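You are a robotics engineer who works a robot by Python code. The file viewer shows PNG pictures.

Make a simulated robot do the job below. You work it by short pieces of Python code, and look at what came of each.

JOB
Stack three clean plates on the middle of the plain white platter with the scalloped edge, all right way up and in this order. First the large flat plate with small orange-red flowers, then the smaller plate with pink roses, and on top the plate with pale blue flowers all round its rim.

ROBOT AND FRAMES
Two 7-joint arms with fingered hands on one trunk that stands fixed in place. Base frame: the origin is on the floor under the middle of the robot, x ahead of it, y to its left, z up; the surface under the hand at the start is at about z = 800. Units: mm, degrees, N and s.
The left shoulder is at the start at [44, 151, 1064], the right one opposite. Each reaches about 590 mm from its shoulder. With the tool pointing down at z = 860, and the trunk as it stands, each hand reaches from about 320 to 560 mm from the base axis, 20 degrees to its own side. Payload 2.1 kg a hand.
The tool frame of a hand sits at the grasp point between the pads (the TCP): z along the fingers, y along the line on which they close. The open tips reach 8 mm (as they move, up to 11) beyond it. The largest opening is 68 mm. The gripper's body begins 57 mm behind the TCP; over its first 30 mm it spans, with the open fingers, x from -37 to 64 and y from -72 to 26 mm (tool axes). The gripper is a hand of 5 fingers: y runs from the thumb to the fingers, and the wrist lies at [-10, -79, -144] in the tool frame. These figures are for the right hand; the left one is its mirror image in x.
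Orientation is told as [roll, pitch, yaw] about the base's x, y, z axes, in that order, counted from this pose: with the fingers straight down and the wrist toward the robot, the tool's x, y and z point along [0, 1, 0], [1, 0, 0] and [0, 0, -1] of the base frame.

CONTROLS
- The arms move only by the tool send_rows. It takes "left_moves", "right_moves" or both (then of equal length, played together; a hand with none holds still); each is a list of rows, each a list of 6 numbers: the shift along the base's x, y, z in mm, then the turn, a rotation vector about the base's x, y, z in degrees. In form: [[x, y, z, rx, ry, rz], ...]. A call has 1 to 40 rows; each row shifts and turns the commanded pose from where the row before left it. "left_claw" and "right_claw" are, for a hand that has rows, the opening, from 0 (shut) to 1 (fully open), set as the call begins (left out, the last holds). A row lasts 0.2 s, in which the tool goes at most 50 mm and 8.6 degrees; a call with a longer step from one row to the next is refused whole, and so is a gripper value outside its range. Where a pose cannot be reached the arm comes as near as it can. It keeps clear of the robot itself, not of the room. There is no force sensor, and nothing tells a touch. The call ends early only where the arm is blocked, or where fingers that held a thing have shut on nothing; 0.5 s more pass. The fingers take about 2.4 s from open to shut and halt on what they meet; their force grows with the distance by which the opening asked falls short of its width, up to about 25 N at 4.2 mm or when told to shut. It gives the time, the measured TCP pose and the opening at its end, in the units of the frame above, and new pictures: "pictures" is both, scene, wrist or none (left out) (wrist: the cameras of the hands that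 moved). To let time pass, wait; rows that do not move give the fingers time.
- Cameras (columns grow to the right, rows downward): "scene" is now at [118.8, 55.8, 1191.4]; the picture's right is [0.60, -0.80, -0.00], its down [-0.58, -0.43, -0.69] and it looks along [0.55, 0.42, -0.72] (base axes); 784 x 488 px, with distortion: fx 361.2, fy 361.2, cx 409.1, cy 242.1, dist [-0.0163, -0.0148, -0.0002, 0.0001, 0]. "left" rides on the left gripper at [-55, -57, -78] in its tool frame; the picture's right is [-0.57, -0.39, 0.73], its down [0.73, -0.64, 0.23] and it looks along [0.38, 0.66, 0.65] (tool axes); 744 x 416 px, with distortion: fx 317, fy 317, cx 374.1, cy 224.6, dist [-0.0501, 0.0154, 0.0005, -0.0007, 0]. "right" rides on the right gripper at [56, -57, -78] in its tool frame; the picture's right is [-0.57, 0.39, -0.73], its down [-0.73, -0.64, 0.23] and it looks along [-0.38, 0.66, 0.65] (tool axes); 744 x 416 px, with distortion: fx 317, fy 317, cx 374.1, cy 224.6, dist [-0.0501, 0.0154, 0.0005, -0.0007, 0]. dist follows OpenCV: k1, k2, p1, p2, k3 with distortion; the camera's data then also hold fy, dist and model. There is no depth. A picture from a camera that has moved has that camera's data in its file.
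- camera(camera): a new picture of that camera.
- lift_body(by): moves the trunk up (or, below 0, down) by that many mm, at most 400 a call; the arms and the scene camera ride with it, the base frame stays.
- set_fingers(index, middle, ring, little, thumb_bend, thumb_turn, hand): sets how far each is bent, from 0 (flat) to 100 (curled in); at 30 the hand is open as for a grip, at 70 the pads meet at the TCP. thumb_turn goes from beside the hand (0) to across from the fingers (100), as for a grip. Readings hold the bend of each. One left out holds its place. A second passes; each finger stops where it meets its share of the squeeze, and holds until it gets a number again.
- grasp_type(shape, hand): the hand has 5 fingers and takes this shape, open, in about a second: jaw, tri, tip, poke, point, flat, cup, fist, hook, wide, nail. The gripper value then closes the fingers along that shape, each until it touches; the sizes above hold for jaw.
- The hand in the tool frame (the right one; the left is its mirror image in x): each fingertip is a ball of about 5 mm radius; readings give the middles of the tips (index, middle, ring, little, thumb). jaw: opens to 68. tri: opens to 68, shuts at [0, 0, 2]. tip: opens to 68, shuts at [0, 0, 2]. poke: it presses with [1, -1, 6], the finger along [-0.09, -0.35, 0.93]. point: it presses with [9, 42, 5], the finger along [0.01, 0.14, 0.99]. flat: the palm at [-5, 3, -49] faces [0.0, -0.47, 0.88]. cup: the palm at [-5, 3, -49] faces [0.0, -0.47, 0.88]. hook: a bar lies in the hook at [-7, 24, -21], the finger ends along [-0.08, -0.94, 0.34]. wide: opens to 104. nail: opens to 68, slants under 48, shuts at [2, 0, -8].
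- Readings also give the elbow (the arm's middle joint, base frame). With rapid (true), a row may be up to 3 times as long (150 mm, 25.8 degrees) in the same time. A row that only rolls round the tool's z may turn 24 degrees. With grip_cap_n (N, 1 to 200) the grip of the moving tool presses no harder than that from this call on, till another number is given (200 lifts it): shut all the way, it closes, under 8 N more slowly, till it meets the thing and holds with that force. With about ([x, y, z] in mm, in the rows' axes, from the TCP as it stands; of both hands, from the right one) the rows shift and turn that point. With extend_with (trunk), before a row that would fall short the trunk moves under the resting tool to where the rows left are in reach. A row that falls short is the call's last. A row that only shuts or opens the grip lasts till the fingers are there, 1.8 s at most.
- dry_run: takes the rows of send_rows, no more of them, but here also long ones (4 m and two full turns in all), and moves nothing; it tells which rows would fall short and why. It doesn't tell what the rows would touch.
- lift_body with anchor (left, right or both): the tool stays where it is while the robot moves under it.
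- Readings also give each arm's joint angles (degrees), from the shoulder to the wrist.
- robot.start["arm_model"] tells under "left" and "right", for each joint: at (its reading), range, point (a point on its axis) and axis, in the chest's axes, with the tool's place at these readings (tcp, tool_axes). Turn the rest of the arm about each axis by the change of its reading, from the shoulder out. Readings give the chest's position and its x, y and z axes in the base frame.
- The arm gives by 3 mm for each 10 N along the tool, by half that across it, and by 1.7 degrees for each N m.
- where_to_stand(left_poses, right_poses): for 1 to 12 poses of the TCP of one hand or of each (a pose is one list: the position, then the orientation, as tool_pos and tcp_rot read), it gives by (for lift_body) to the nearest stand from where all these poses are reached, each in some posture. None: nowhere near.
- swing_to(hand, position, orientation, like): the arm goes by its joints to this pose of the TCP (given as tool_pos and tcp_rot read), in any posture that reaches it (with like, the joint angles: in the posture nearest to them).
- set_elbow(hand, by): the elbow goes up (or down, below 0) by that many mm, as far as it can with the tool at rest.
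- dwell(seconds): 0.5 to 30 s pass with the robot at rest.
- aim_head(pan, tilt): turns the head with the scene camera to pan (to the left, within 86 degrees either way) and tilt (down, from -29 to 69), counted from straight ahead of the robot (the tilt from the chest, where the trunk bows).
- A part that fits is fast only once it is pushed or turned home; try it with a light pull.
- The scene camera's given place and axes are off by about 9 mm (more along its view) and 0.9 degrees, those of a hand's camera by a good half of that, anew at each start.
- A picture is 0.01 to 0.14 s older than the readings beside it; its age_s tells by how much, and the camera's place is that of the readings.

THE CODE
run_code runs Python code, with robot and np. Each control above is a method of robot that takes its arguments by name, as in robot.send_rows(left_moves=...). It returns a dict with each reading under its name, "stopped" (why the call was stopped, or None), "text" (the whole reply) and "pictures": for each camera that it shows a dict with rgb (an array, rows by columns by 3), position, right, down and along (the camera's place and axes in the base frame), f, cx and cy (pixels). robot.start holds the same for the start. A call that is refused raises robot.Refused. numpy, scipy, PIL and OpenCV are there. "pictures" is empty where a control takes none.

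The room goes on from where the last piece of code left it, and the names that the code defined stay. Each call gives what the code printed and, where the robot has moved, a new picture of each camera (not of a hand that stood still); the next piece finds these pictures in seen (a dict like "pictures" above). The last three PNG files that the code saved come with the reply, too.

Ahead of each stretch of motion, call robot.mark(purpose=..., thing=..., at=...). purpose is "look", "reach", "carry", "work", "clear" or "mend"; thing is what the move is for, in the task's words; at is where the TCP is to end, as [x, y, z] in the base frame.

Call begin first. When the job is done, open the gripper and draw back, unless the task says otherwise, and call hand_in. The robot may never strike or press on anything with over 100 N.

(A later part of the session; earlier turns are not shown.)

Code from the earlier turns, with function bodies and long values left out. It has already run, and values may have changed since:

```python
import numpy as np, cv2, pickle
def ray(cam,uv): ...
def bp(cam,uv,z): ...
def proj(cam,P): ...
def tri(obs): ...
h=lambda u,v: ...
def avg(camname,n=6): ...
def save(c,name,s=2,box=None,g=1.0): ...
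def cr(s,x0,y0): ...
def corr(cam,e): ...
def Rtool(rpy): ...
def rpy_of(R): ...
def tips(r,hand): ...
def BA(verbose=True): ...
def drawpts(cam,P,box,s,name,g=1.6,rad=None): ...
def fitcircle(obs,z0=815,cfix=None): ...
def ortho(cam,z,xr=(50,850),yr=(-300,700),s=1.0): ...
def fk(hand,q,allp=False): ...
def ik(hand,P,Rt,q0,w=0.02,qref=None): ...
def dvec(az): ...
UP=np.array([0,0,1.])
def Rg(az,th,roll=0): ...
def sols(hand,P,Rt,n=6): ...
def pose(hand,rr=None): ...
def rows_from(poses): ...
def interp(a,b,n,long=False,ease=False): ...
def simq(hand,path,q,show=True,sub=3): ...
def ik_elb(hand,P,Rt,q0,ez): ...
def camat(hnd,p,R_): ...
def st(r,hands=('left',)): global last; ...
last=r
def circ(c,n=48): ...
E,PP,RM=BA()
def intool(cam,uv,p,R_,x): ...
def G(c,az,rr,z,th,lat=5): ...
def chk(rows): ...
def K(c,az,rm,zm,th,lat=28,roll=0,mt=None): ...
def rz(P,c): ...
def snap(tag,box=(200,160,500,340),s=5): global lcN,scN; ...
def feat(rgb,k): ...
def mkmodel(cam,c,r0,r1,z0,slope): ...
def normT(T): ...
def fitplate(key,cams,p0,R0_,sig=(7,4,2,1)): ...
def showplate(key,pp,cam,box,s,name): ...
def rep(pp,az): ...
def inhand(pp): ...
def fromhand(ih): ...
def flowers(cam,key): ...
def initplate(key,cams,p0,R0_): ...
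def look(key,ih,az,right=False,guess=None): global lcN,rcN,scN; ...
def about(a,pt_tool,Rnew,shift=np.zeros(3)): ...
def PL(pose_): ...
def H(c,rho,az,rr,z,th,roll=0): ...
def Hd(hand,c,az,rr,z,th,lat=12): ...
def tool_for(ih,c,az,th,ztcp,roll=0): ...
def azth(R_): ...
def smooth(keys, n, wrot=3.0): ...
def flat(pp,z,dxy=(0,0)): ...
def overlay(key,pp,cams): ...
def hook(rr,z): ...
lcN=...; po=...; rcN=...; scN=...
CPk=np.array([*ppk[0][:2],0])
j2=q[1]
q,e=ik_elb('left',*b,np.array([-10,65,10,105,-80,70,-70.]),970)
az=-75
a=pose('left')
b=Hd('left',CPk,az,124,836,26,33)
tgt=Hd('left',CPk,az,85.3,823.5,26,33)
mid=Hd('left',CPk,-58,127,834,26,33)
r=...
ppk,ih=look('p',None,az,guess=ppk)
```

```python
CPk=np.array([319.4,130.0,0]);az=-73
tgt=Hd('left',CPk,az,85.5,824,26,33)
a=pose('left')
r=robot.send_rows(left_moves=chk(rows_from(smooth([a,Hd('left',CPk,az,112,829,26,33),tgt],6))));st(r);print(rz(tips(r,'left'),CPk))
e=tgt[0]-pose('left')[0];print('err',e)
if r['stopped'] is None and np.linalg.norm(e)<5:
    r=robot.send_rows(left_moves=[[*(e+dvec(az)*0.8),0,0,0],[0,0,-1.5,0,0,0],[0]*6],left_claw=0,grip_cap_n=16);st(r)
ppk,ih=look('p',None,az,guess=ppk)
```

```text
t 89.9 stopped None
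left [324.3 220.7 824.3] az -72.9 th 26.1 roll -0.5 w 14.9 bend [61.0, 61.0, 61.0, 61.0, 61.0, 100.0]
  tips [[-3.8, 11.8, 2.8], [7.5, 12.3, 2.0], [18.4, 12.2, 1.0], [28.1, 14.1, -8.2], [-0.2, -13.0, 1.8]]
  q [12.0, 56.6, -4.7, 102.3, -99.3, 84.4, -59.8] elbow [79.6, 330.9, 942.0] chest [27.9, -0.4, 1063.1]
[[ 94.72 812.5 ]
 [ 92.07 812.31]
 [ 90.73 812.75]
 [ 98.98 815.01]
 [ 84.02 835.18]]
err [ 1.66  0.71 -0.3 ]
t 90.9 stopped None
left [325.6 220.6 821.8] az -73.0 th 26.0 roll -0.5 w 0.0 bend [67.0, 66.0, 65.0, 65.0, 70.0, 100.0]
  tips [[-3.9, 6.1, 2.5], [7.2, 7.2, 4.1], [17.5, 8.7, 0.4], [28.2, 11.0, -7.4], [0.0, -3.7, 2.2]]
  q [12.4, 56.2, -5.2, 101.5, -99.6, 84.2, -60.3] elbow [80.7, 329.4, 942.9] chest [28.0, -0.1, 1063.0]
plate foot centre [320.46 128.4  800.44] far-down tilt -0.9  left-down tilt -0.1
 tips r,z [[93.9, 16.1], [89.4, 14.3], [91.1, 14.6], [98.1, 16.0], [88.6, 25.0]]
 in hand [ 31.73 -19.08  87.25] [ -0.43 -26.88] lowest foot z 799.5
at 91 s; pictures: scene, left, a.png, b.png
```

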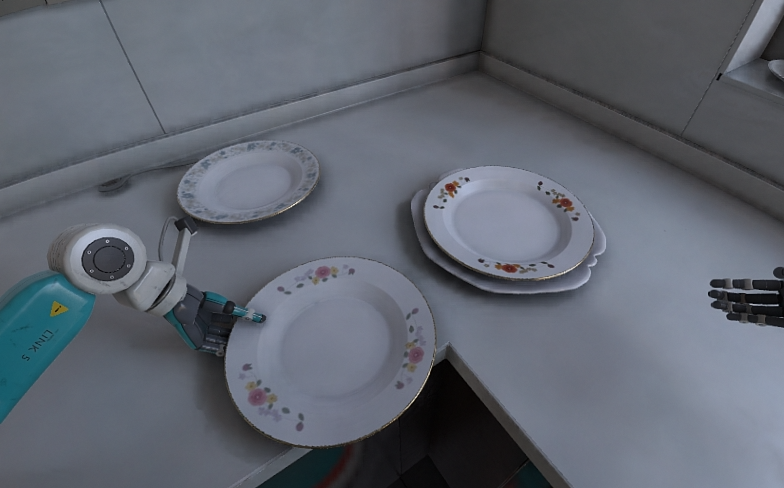

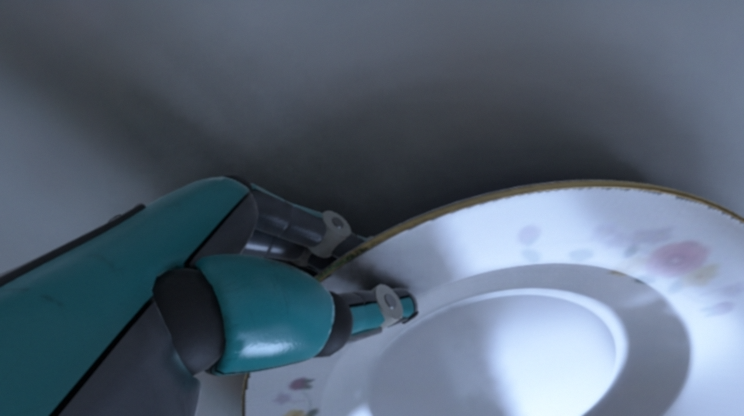

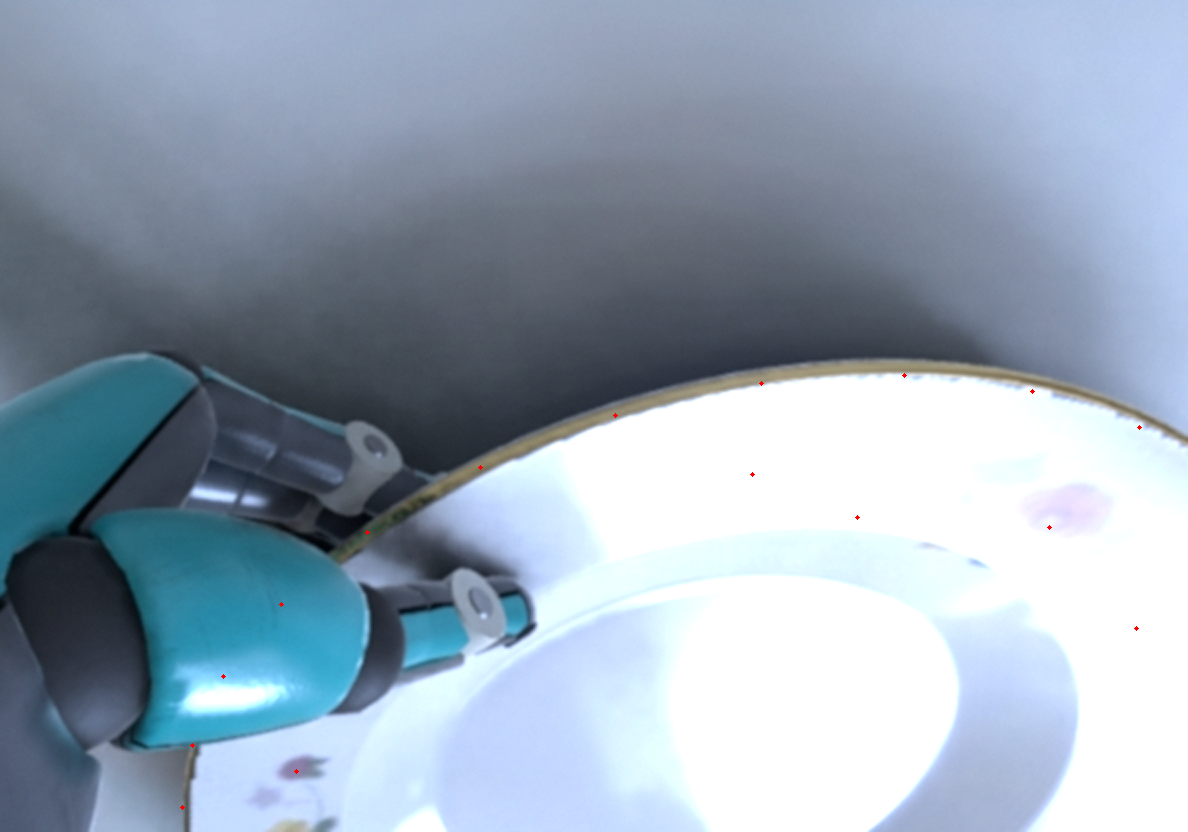

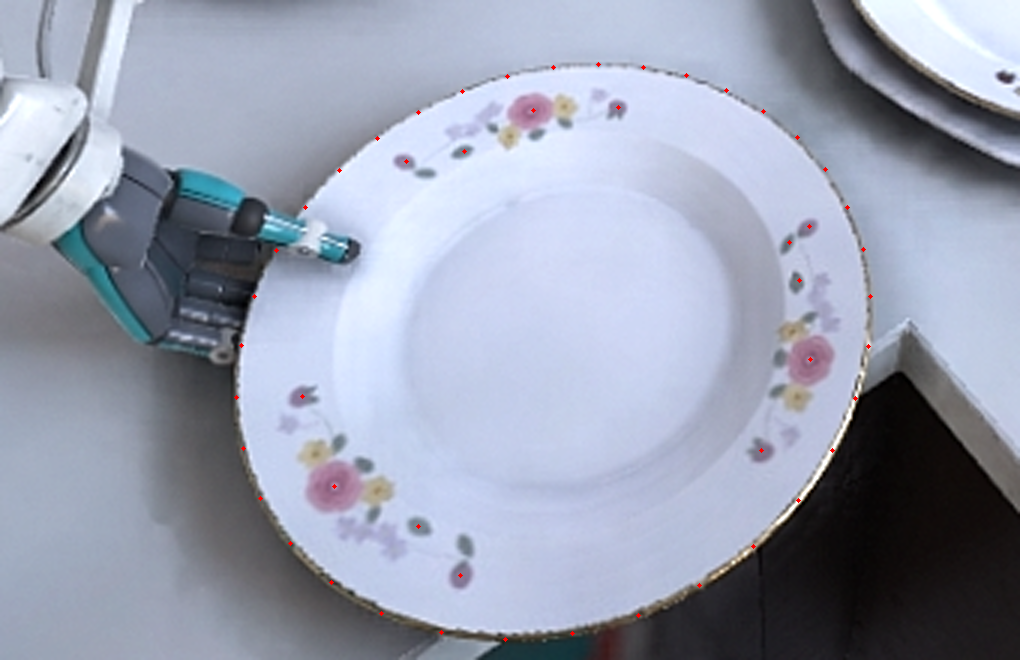

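```python
robot.mark(purpose='carry',thing='smaller plate with pink roses',at=[486,0,866])
a=pose('left');b=(a[0]+UP*25+dvec(45)*14,Rg(az,-9))
L=chk(rows_from([a]+interp(a,b,8,ease=True)));d=robot.dry_run(left_moves=L);print(d['text'])
r=robot.send_rows(left_moves=L);st(r)
ppk,ih=look('p',None,az,guess=(ppk[0]+UP*22+dvec(45)*16,ppk[1]))
pchk=fitplate('o',[corr(scN,E['scene'])],*po,sig=(3,1.5));print('orange',pchk[0])
```

```text
every row is in reach
left fingertips at the last pose, as now bent (base frame): [[341.0, 228.0, 841.0], [331.0, 224.0, 841.0], [319.0, 224.0, 838.0], [307.0, 228.0, 835.0], [336.0, 229.0, 851.0]]
t 93.0 stopped None
left [335.7 231.3 845.9] az -73.1 th -8.3 roll 0.1 w 0.0 bend [70.0, 67.0, 69.0, 68.0, 70.0, 100.0]
  tips [[-5.6, 4.7, 2.2], [9.4, 7.2, 2.7], [17.6, 6.1, 0.1], [28.1, 7.9, -8.0], [0.0, -3.7, 2.2]]
  q [12.7, 46.8, 5.5, 76.8, -73.6, 87.4, -87.1] elbow [85.6, 312.4, 917.0] chest [27.7, -0.2, 1063.0]
plate foot centre [334.78 137.12 830.29] far-down tilt -2.8  left-down tilt 3.0
 tips r,z [[92.4, 17.2], [87.5, 14.0], [88.9, 14.4], [96.2, 11.3], [91.2, 25.3]]
 in hand [28.22 28.46 86.65] [-2.94  5.52] lowest foot z 826.1
orange [550.88 -60.72 807.64]
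at 93 s; pictures: scene, left, a.png, b.png
```

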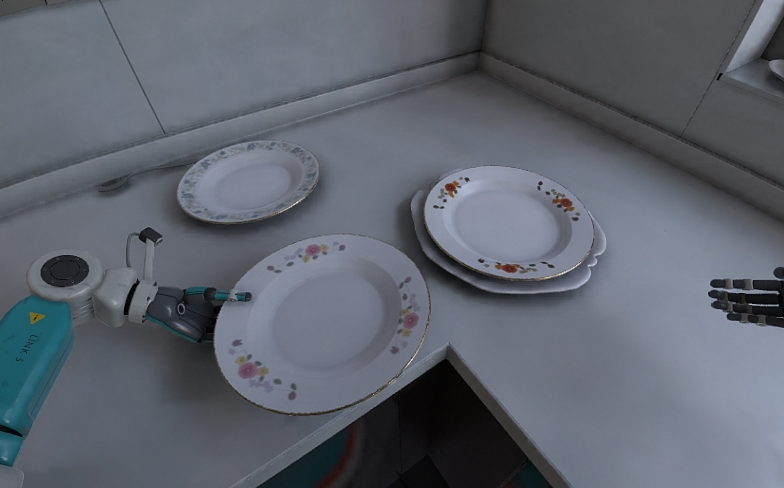

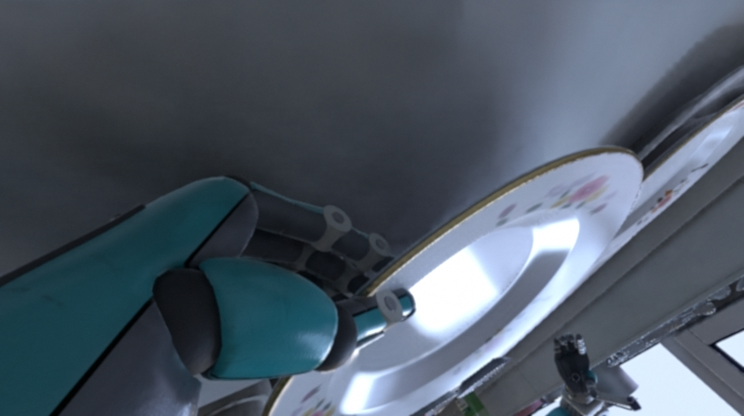

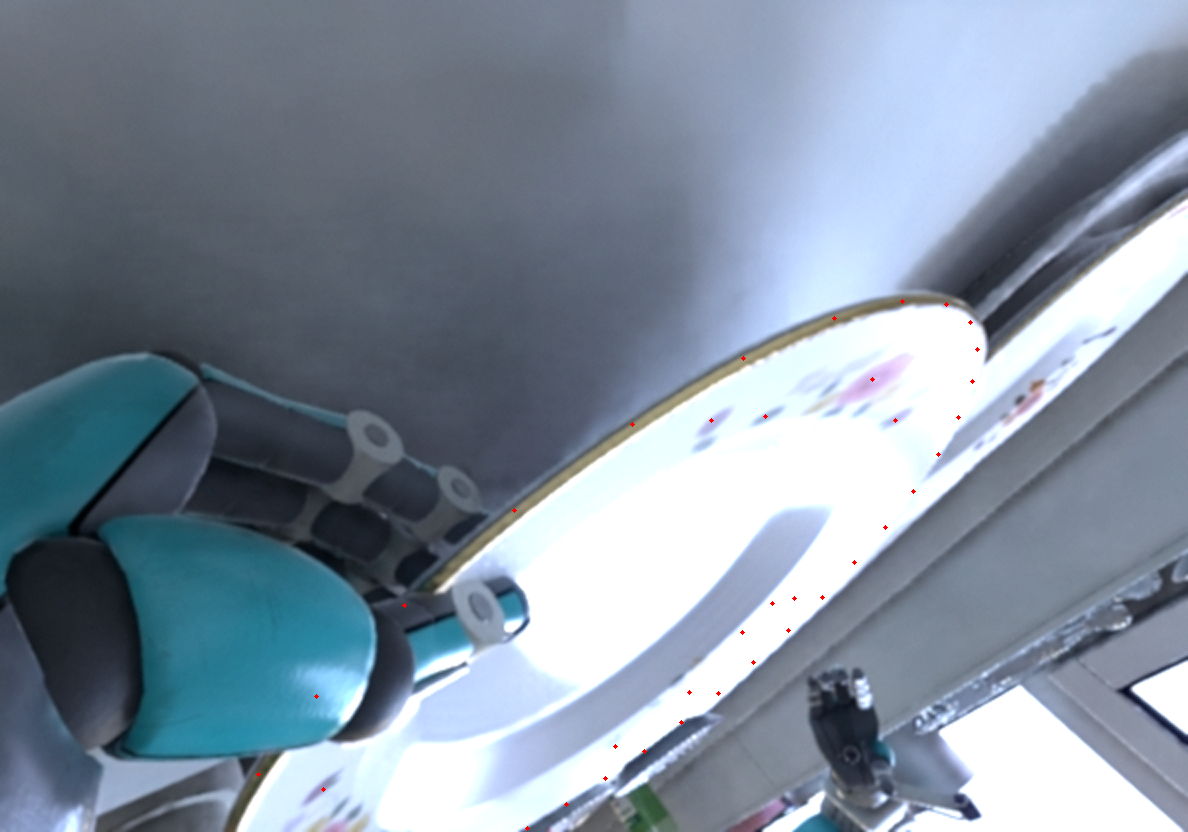

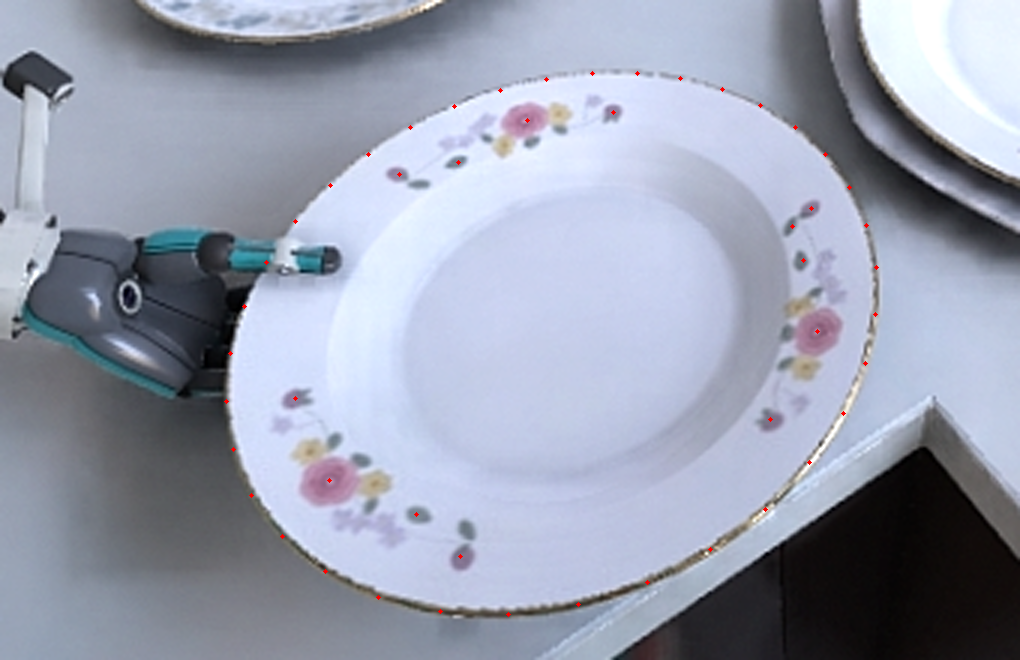

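```python
CS_=np.array([550.5,-60.5,0])
a=pose('left')
keys=[a,tool_for(ih,(365,128),-68,-6,893),tool_for(ih,(470,50),-48,-5,898),tool_for(ih,CS_,-31,-2,893)]
L=chk(rows_from(smooth(keys,20)));print(np.linalg.norm(np.array(L)[:,:3],axis=1).round(0))
d=robot.dry_run(left_moves=L);print(d['text'])
if 'every row is in reach' in d['text']:
    r=robot.send_rows(left_moves=L);st(r);az=-31
    ppk,ih=look('p',ih,az,right=True)
    P=circ([0,0,25.4,122.1],36)@po[1].T+po[0];drawpts(corr(scN,E['scene']),P,(380,120,660,320),4,'b.png',g=1.4)
```

```text
[ 4. 10. 16. 17. 12. 15. 18. 20. 20. 20. 19. 18. 18. 19. 19. 19. 18. 13.  9.  4.]
every row is in reach
left fingertips at the last pose, as now bent (base frame): [[495.0, 11.0, 889.0], [489.0, -1.0, 887.0], [481.0, -8.0, 888.0], [469.0, -12.0, 885.0], [492.0, 7.0, 898.0]]
t 97.9 stopped None
left [491.6   8.3 893.9] az -30.7 th -2.4 roll 0.4 w 0.0 bend [69.0, 66.0, 69.0, 71.0, 70.0, 100.0]
  tips [[-4.7, 5.7, 2.7], [6.4, 7.3, 3.3], [17.3, 7.5, -0.1], [27.1, 4.3, -7.2], [-0.7, -4.4, 2.4]]
  q [44.3, 12.2, -34.7, 89.7, -153.9, 58.9, 7.3] elbow [194.6, 181.2, 903.5] chest [30.6, -2.1, 1064.4]
plate foot centre [548.32 -59.06 866.94] far-down tilt 4.4  left-down tilt 1.4
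 tips r,z [[88.1, 16.0], [83.8, 14.2], [85.0, 13.4], [91.7, 15.6], [88.1, 25.9]]
 in hand [28.78 30.57 81.97] [-1.04  6.77] lowest foot z 862.3
at 98 s; pictures: scene, left, a.png, c.png, b.png
```

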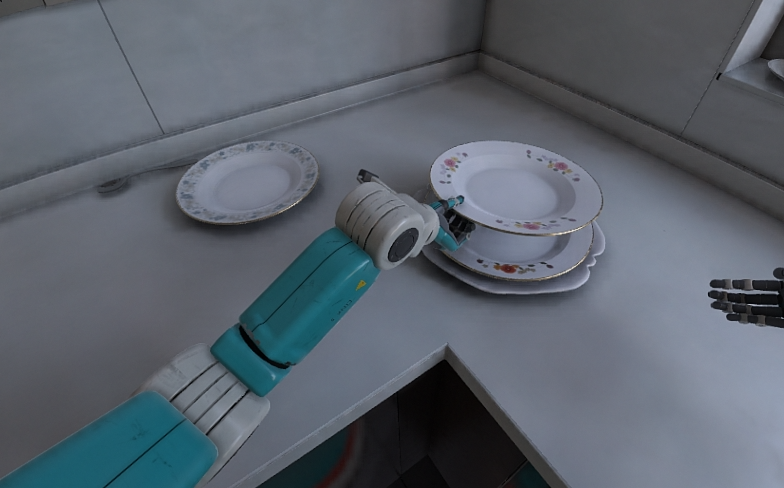

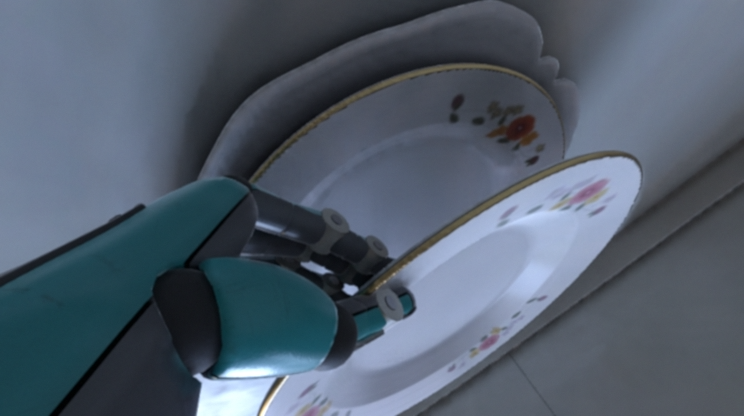

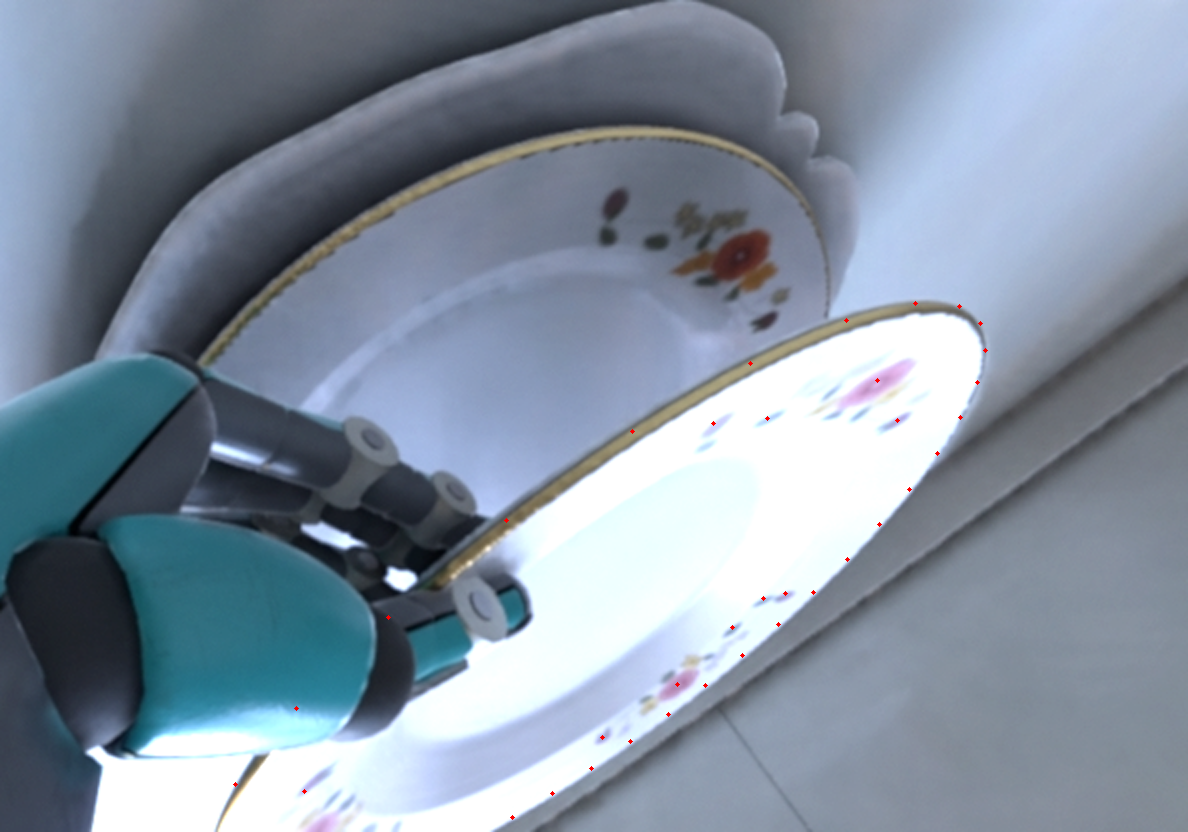

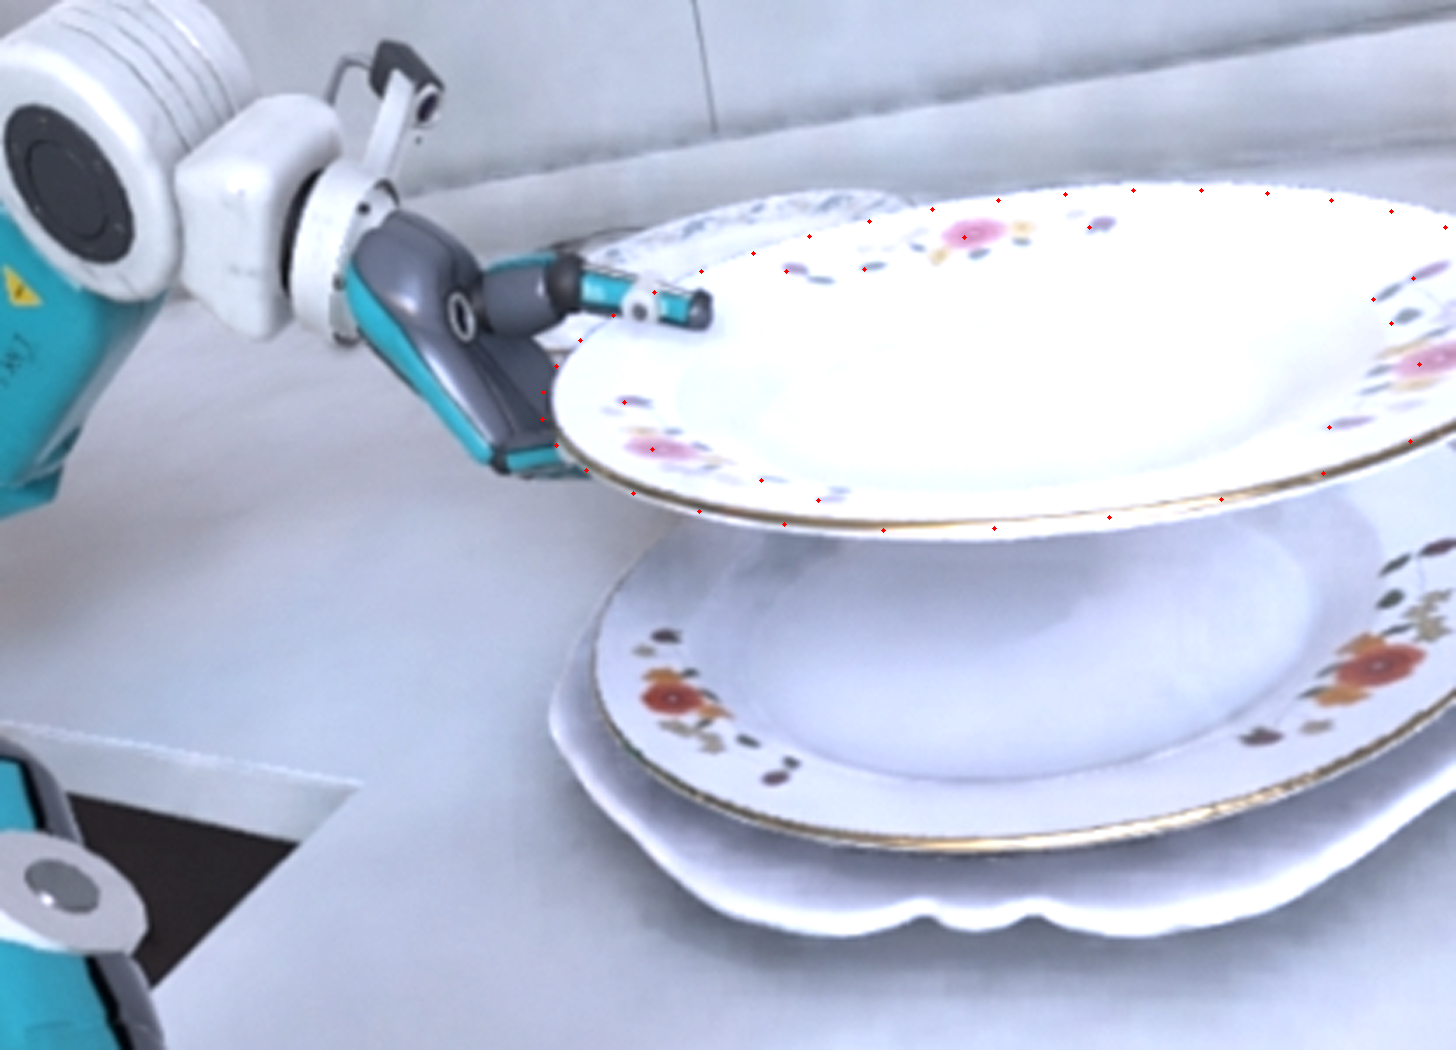

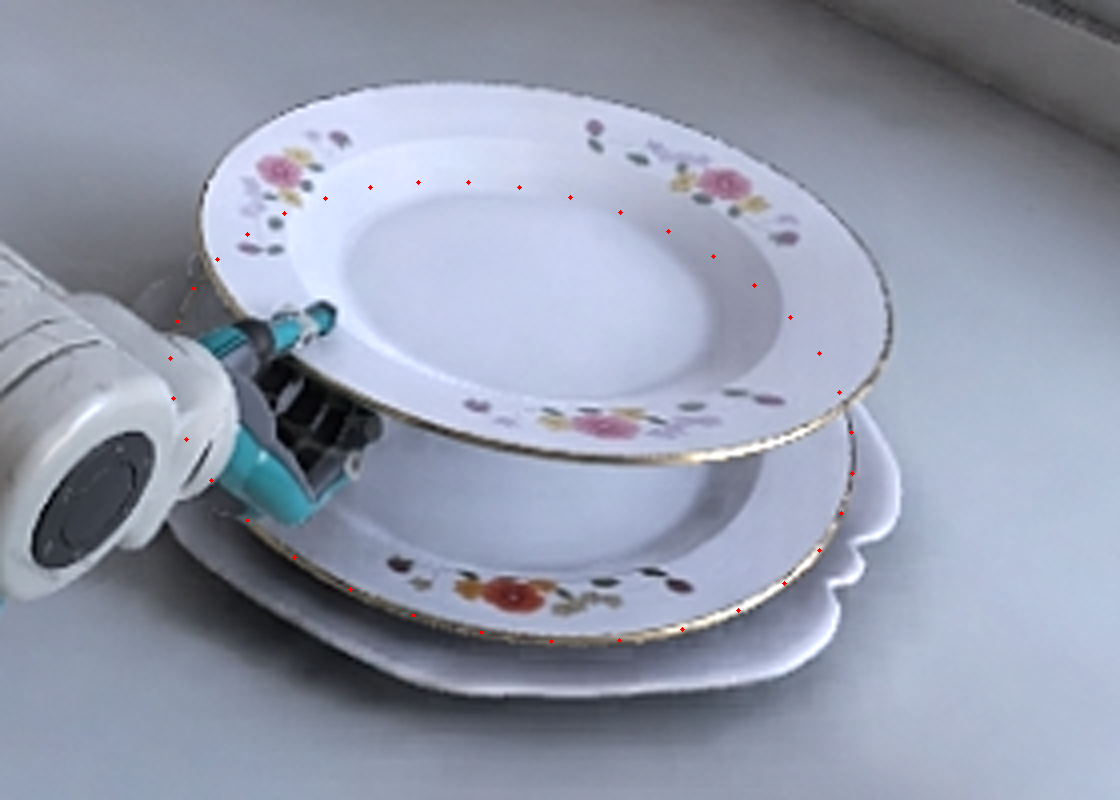

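```python
az=-27;rho=-44
a=pose('left');c=CS_-dvec(rho)*6
k1=tool_for(ih,c,az,3.5,876);k2=tool_for(ih,c,az,5,869);k3=(k2[0],Rg(az,27))
L=chk(rows_from(smooth([a,k1,k2,k3],13,wrot=1.2)))
d=robot.dry_run(left_moves=L);print(d['text'])
if 'every row is in reach' in d['text']:
    robot.mark(purpose='carry',thing='smaller plate with pink roses',at=[float(v) for v in k3[0]])
    g=(k2[0]+k2[1]@ih[0],k2[1]@ih[1])
    r=robot.send_rows(left_moves=L);st(r)
    ppk,ih=look('p',ih,rho,right=True,guess=g)
```

```text
every row is in reach
left fingertips at the last pose, as now bent (base frame): [[490.0, 8.0, 863.0], [485.0, -1.0, 861.0], [477.0, -9.0, 862.0], [467.0, -15.0, 869.0], [491.0, 4.0, 871.0]]
t 101.0 stopped None
left [488.1   4.5 869.5] az -27.2 th 26.4 roll -0.1 w 0.0 bend [70.0, 68.0, 69.0, 71.0, 70.0, 100.0]
  tips [[-3.0, 4.5, 1.7], [4.0, 4.8, 2.5], [18.3, 5.8, 0.1], [27.2, 4.0, -8.0], [-0.7, -4.4, 2.4]]
  q [69.6, 11.8, -59.0, 70.8, -133.1, 77.3, 20.7] elbow [246.7, 171.9, 975.4] chest [30.4, -2.2, 1064.0]
plate foot centre [529.11 -50.76 845.17] far-down tilt 12.8  left-down tilt 4.6
 tips r,z [[73.1, 4.8], [69.5, 4.2], [68.0, 3.5], [74.5, 7.0], [69.7, 13.3]]
 in hand [30.42 -5.7  66.1 ] [ -0.81 -12.77] lowest foot z 831.5
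at 101 s; pictures: scene, left, a.png, b.png, c.png
```

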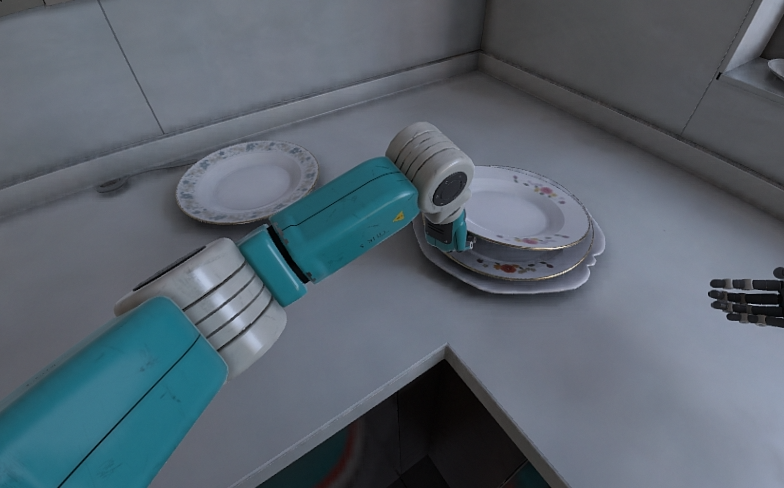

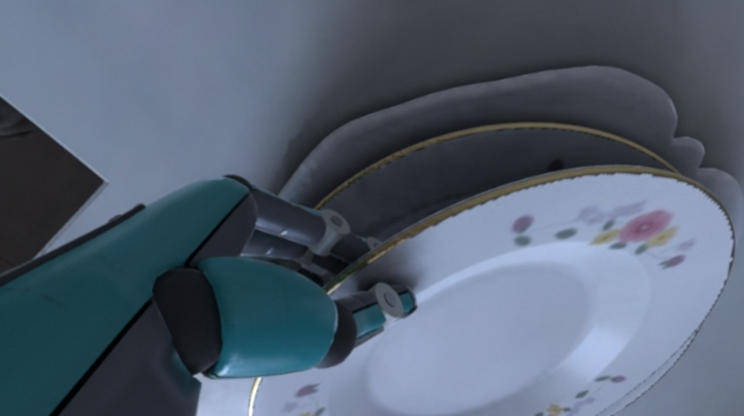

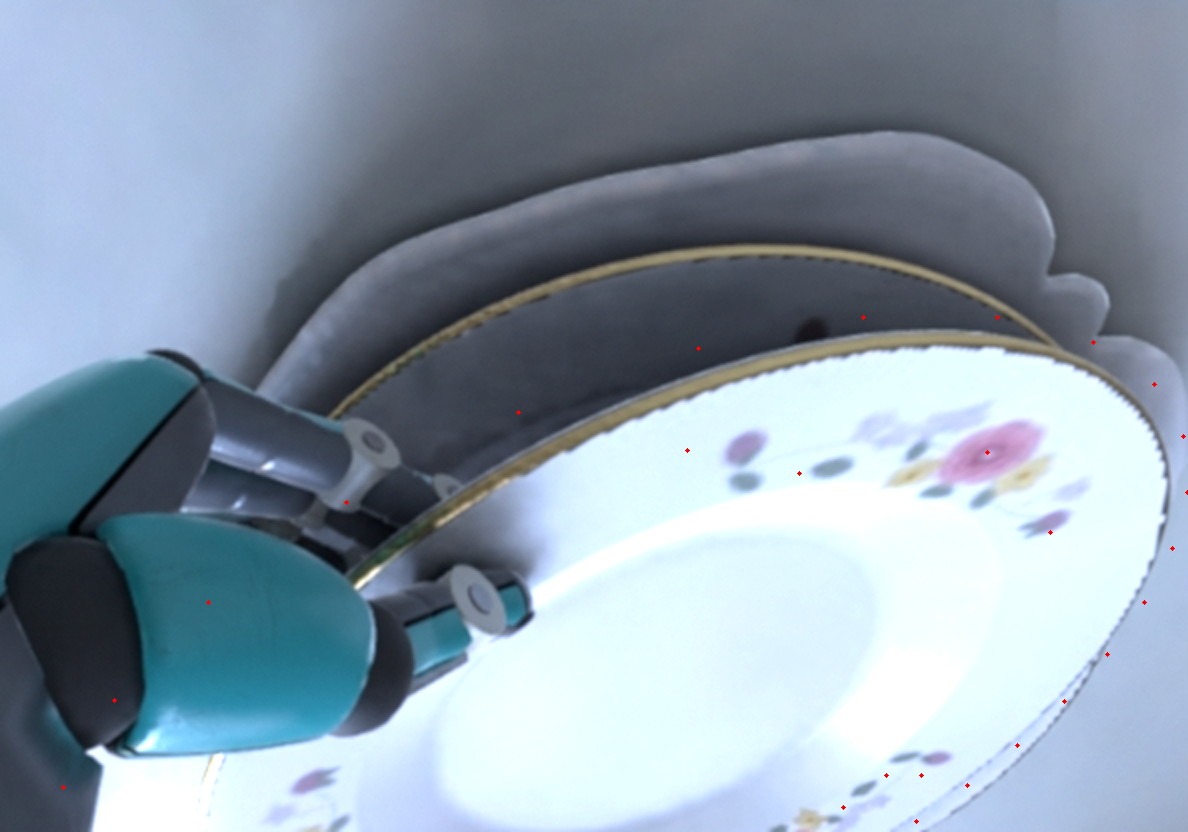

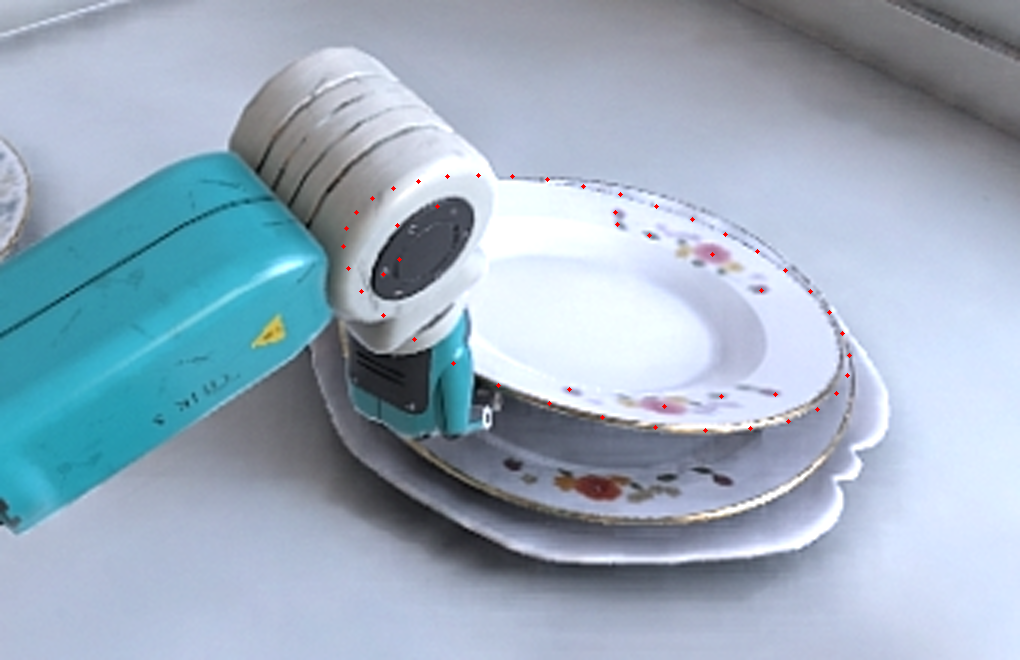

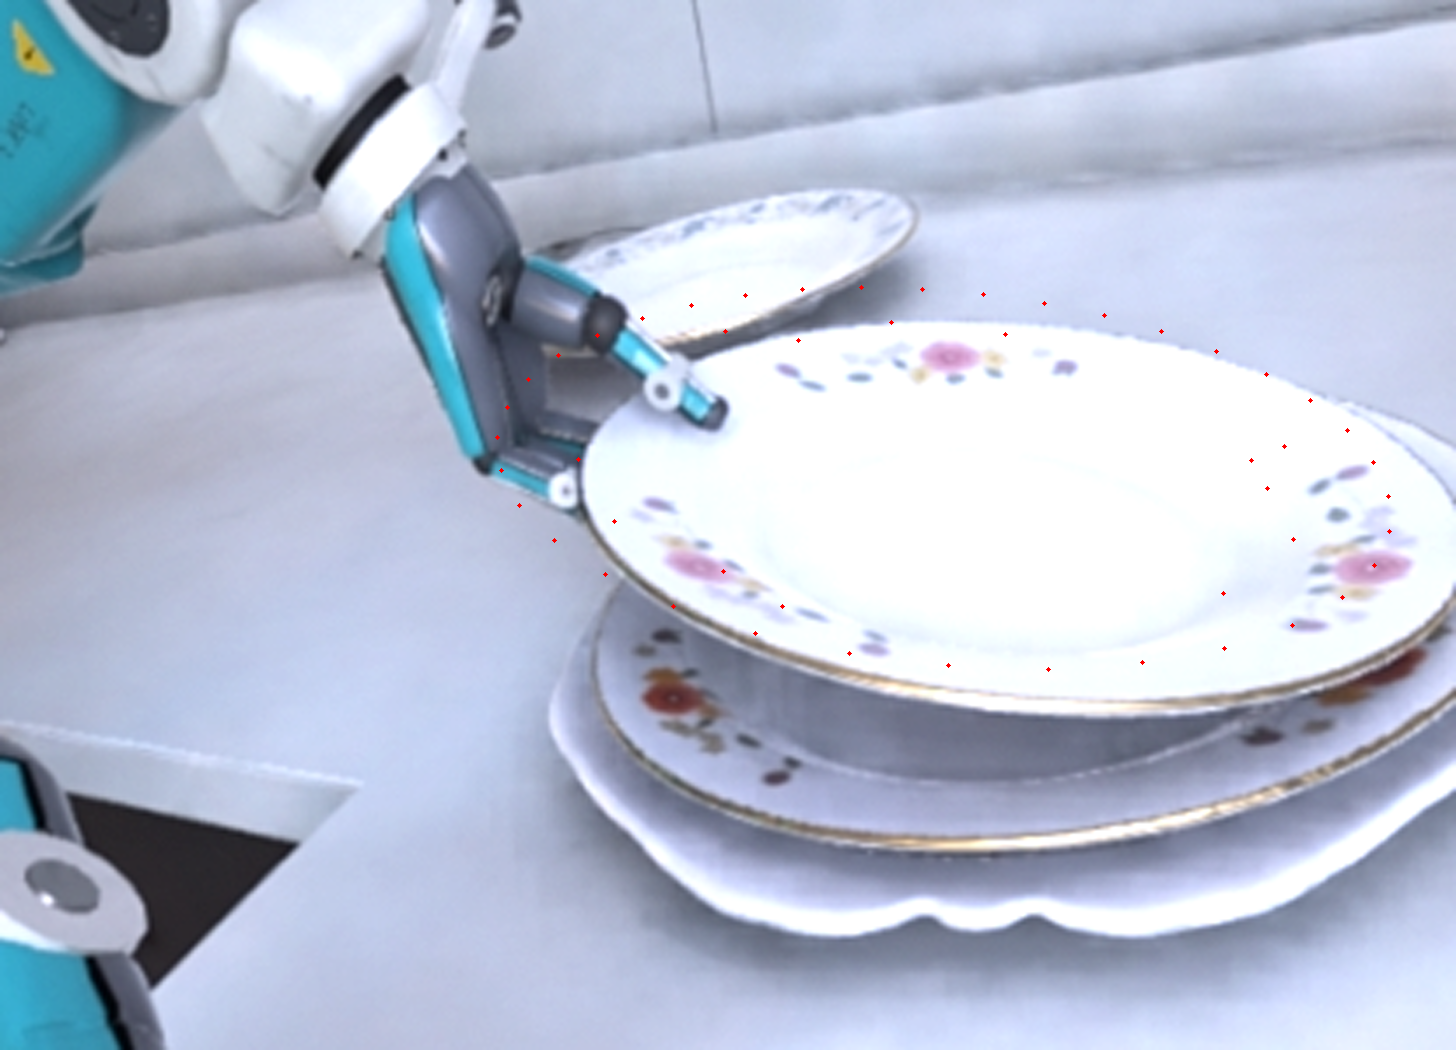

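```python
def allcams():
    global scN,lcN,rcN
    scN=avg('scene',3);lcN=avg('left',3);rcN=avg('right',3)
    return [corr(scN,E['scene']),corr(lcN,E['left']),corr(rcN,E['right'])]
cams=[corr(scN,E['scene']),corr(lcN,E['left']),corr(rcN,E['right'])]
ppk=fitplate('p',cams,g[0]+dvec(rho)*3,g[1],sig=(5,3,1.5));rep(ppk,rho);print(ppk[0]-CS_)
if np.linalg.norm((ppk[0]-CS_)[:2])<8:
    robot.mark(purpose='clear',thing='smaller plate with pink roses',at=[468,20,892])
    r=robot.send_rows(left_moves=[[0]*6],left_claw=0.88);st(r);print(rz(tips(r,'left'),CS_))
    dd=dvec(142)
    L=[[*(dd*s+UP*u_),0,0,0] for s,u_ in [(2,-0.3),(3,0),(3,0.3),(3,0.6),(4,1),(5,2.5),(4,9),(0,8)]]
    r=robot.send_rows(left_moves=L);st(r);print(rz(tips(r,'left'),CS_))
    cams=allcams()
    ppk=fitplate('p',cams,*flat(ppk,814.5,dvec(rho)[:2]*3),sig=(5,3,1.5));rep(ppk,rho);print(ppk[0]-CS_)
overlay('p',ppk,cams)
```

```text
plate foot centre [546.49 -55.86 831.39] far-down tilt 11.5  left-down tilt 4.1
 tips r,z [[90.3, 16.0], [87.6, 15.4], [87.5, 14.9], [94.5, 18.5], [86.8, 24.4]]
[ -4.01   4.64 831.39]
t 102.5 stopped None
left [488.    4.8 869.2] az -27.1 th 26.9 roll -0.2 w 61.3 bend [34.0, 35.0, 35.0, 31.0, 34.0, 98.0]
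  tips [[-3.7, 35.1, 2.9], [6.6, 33.4, 2.3], [17.4, 35.1, 0.0], [27.6, 36.6, -12.0], [-0.1, -35.2, 1.5]]
  q [69.9, 11.5, -59.2, 70.1, -132.8, 77.6, 20.5] elbow [245.5, 172.9, 978.3] chest [30.2, -2.0, 1064.0]
[[104.21 836.6 ]
 [101.16 838.35]
 [102.07 837.83]
 [112.74 841.88]
 [ 74.27 899.91]]
t 104.6 stopped None
left [468.7  20.2 890.7] az -27.1 th 26.9 roll -0.2 w 60.5 bend [35.0, 35.0, 35.0, 36.0, 34.0, 98.0]
  tips [[-3.7, 35.9, 1.6], [8.4, 35.2, 2.5], [19.0, 34.8, 0.4], [27.6, 34.4, -10.0], [-0.1, -35.2, 1.5]]
  q [69.4, 18.0, -57.7, 83.2, -130.9, 84.0, 24.7] elbow [243.2, 198.1, 977.5] chest [30.1, -2.0, 1064.0]
[[130.19 857.98]
 [126.08 858.14]
 [126.01 859.41]
 [134.33 864.44]
 [ 98.56 921.41]]
plate foot centre [549.91 -55.88 815.2 ] far-down tilt -0.0  left-down tilt -0.5
 tips r,z [[126.6, 42.8], [122.7, 43.1], [122.9, 44.5], [131.4, 49.6], [94.8, 106.2]]
[ -0.59   4.62 815.2 ]
at 105 s; pictures: scene, left, a.png, b.png, c.png
```

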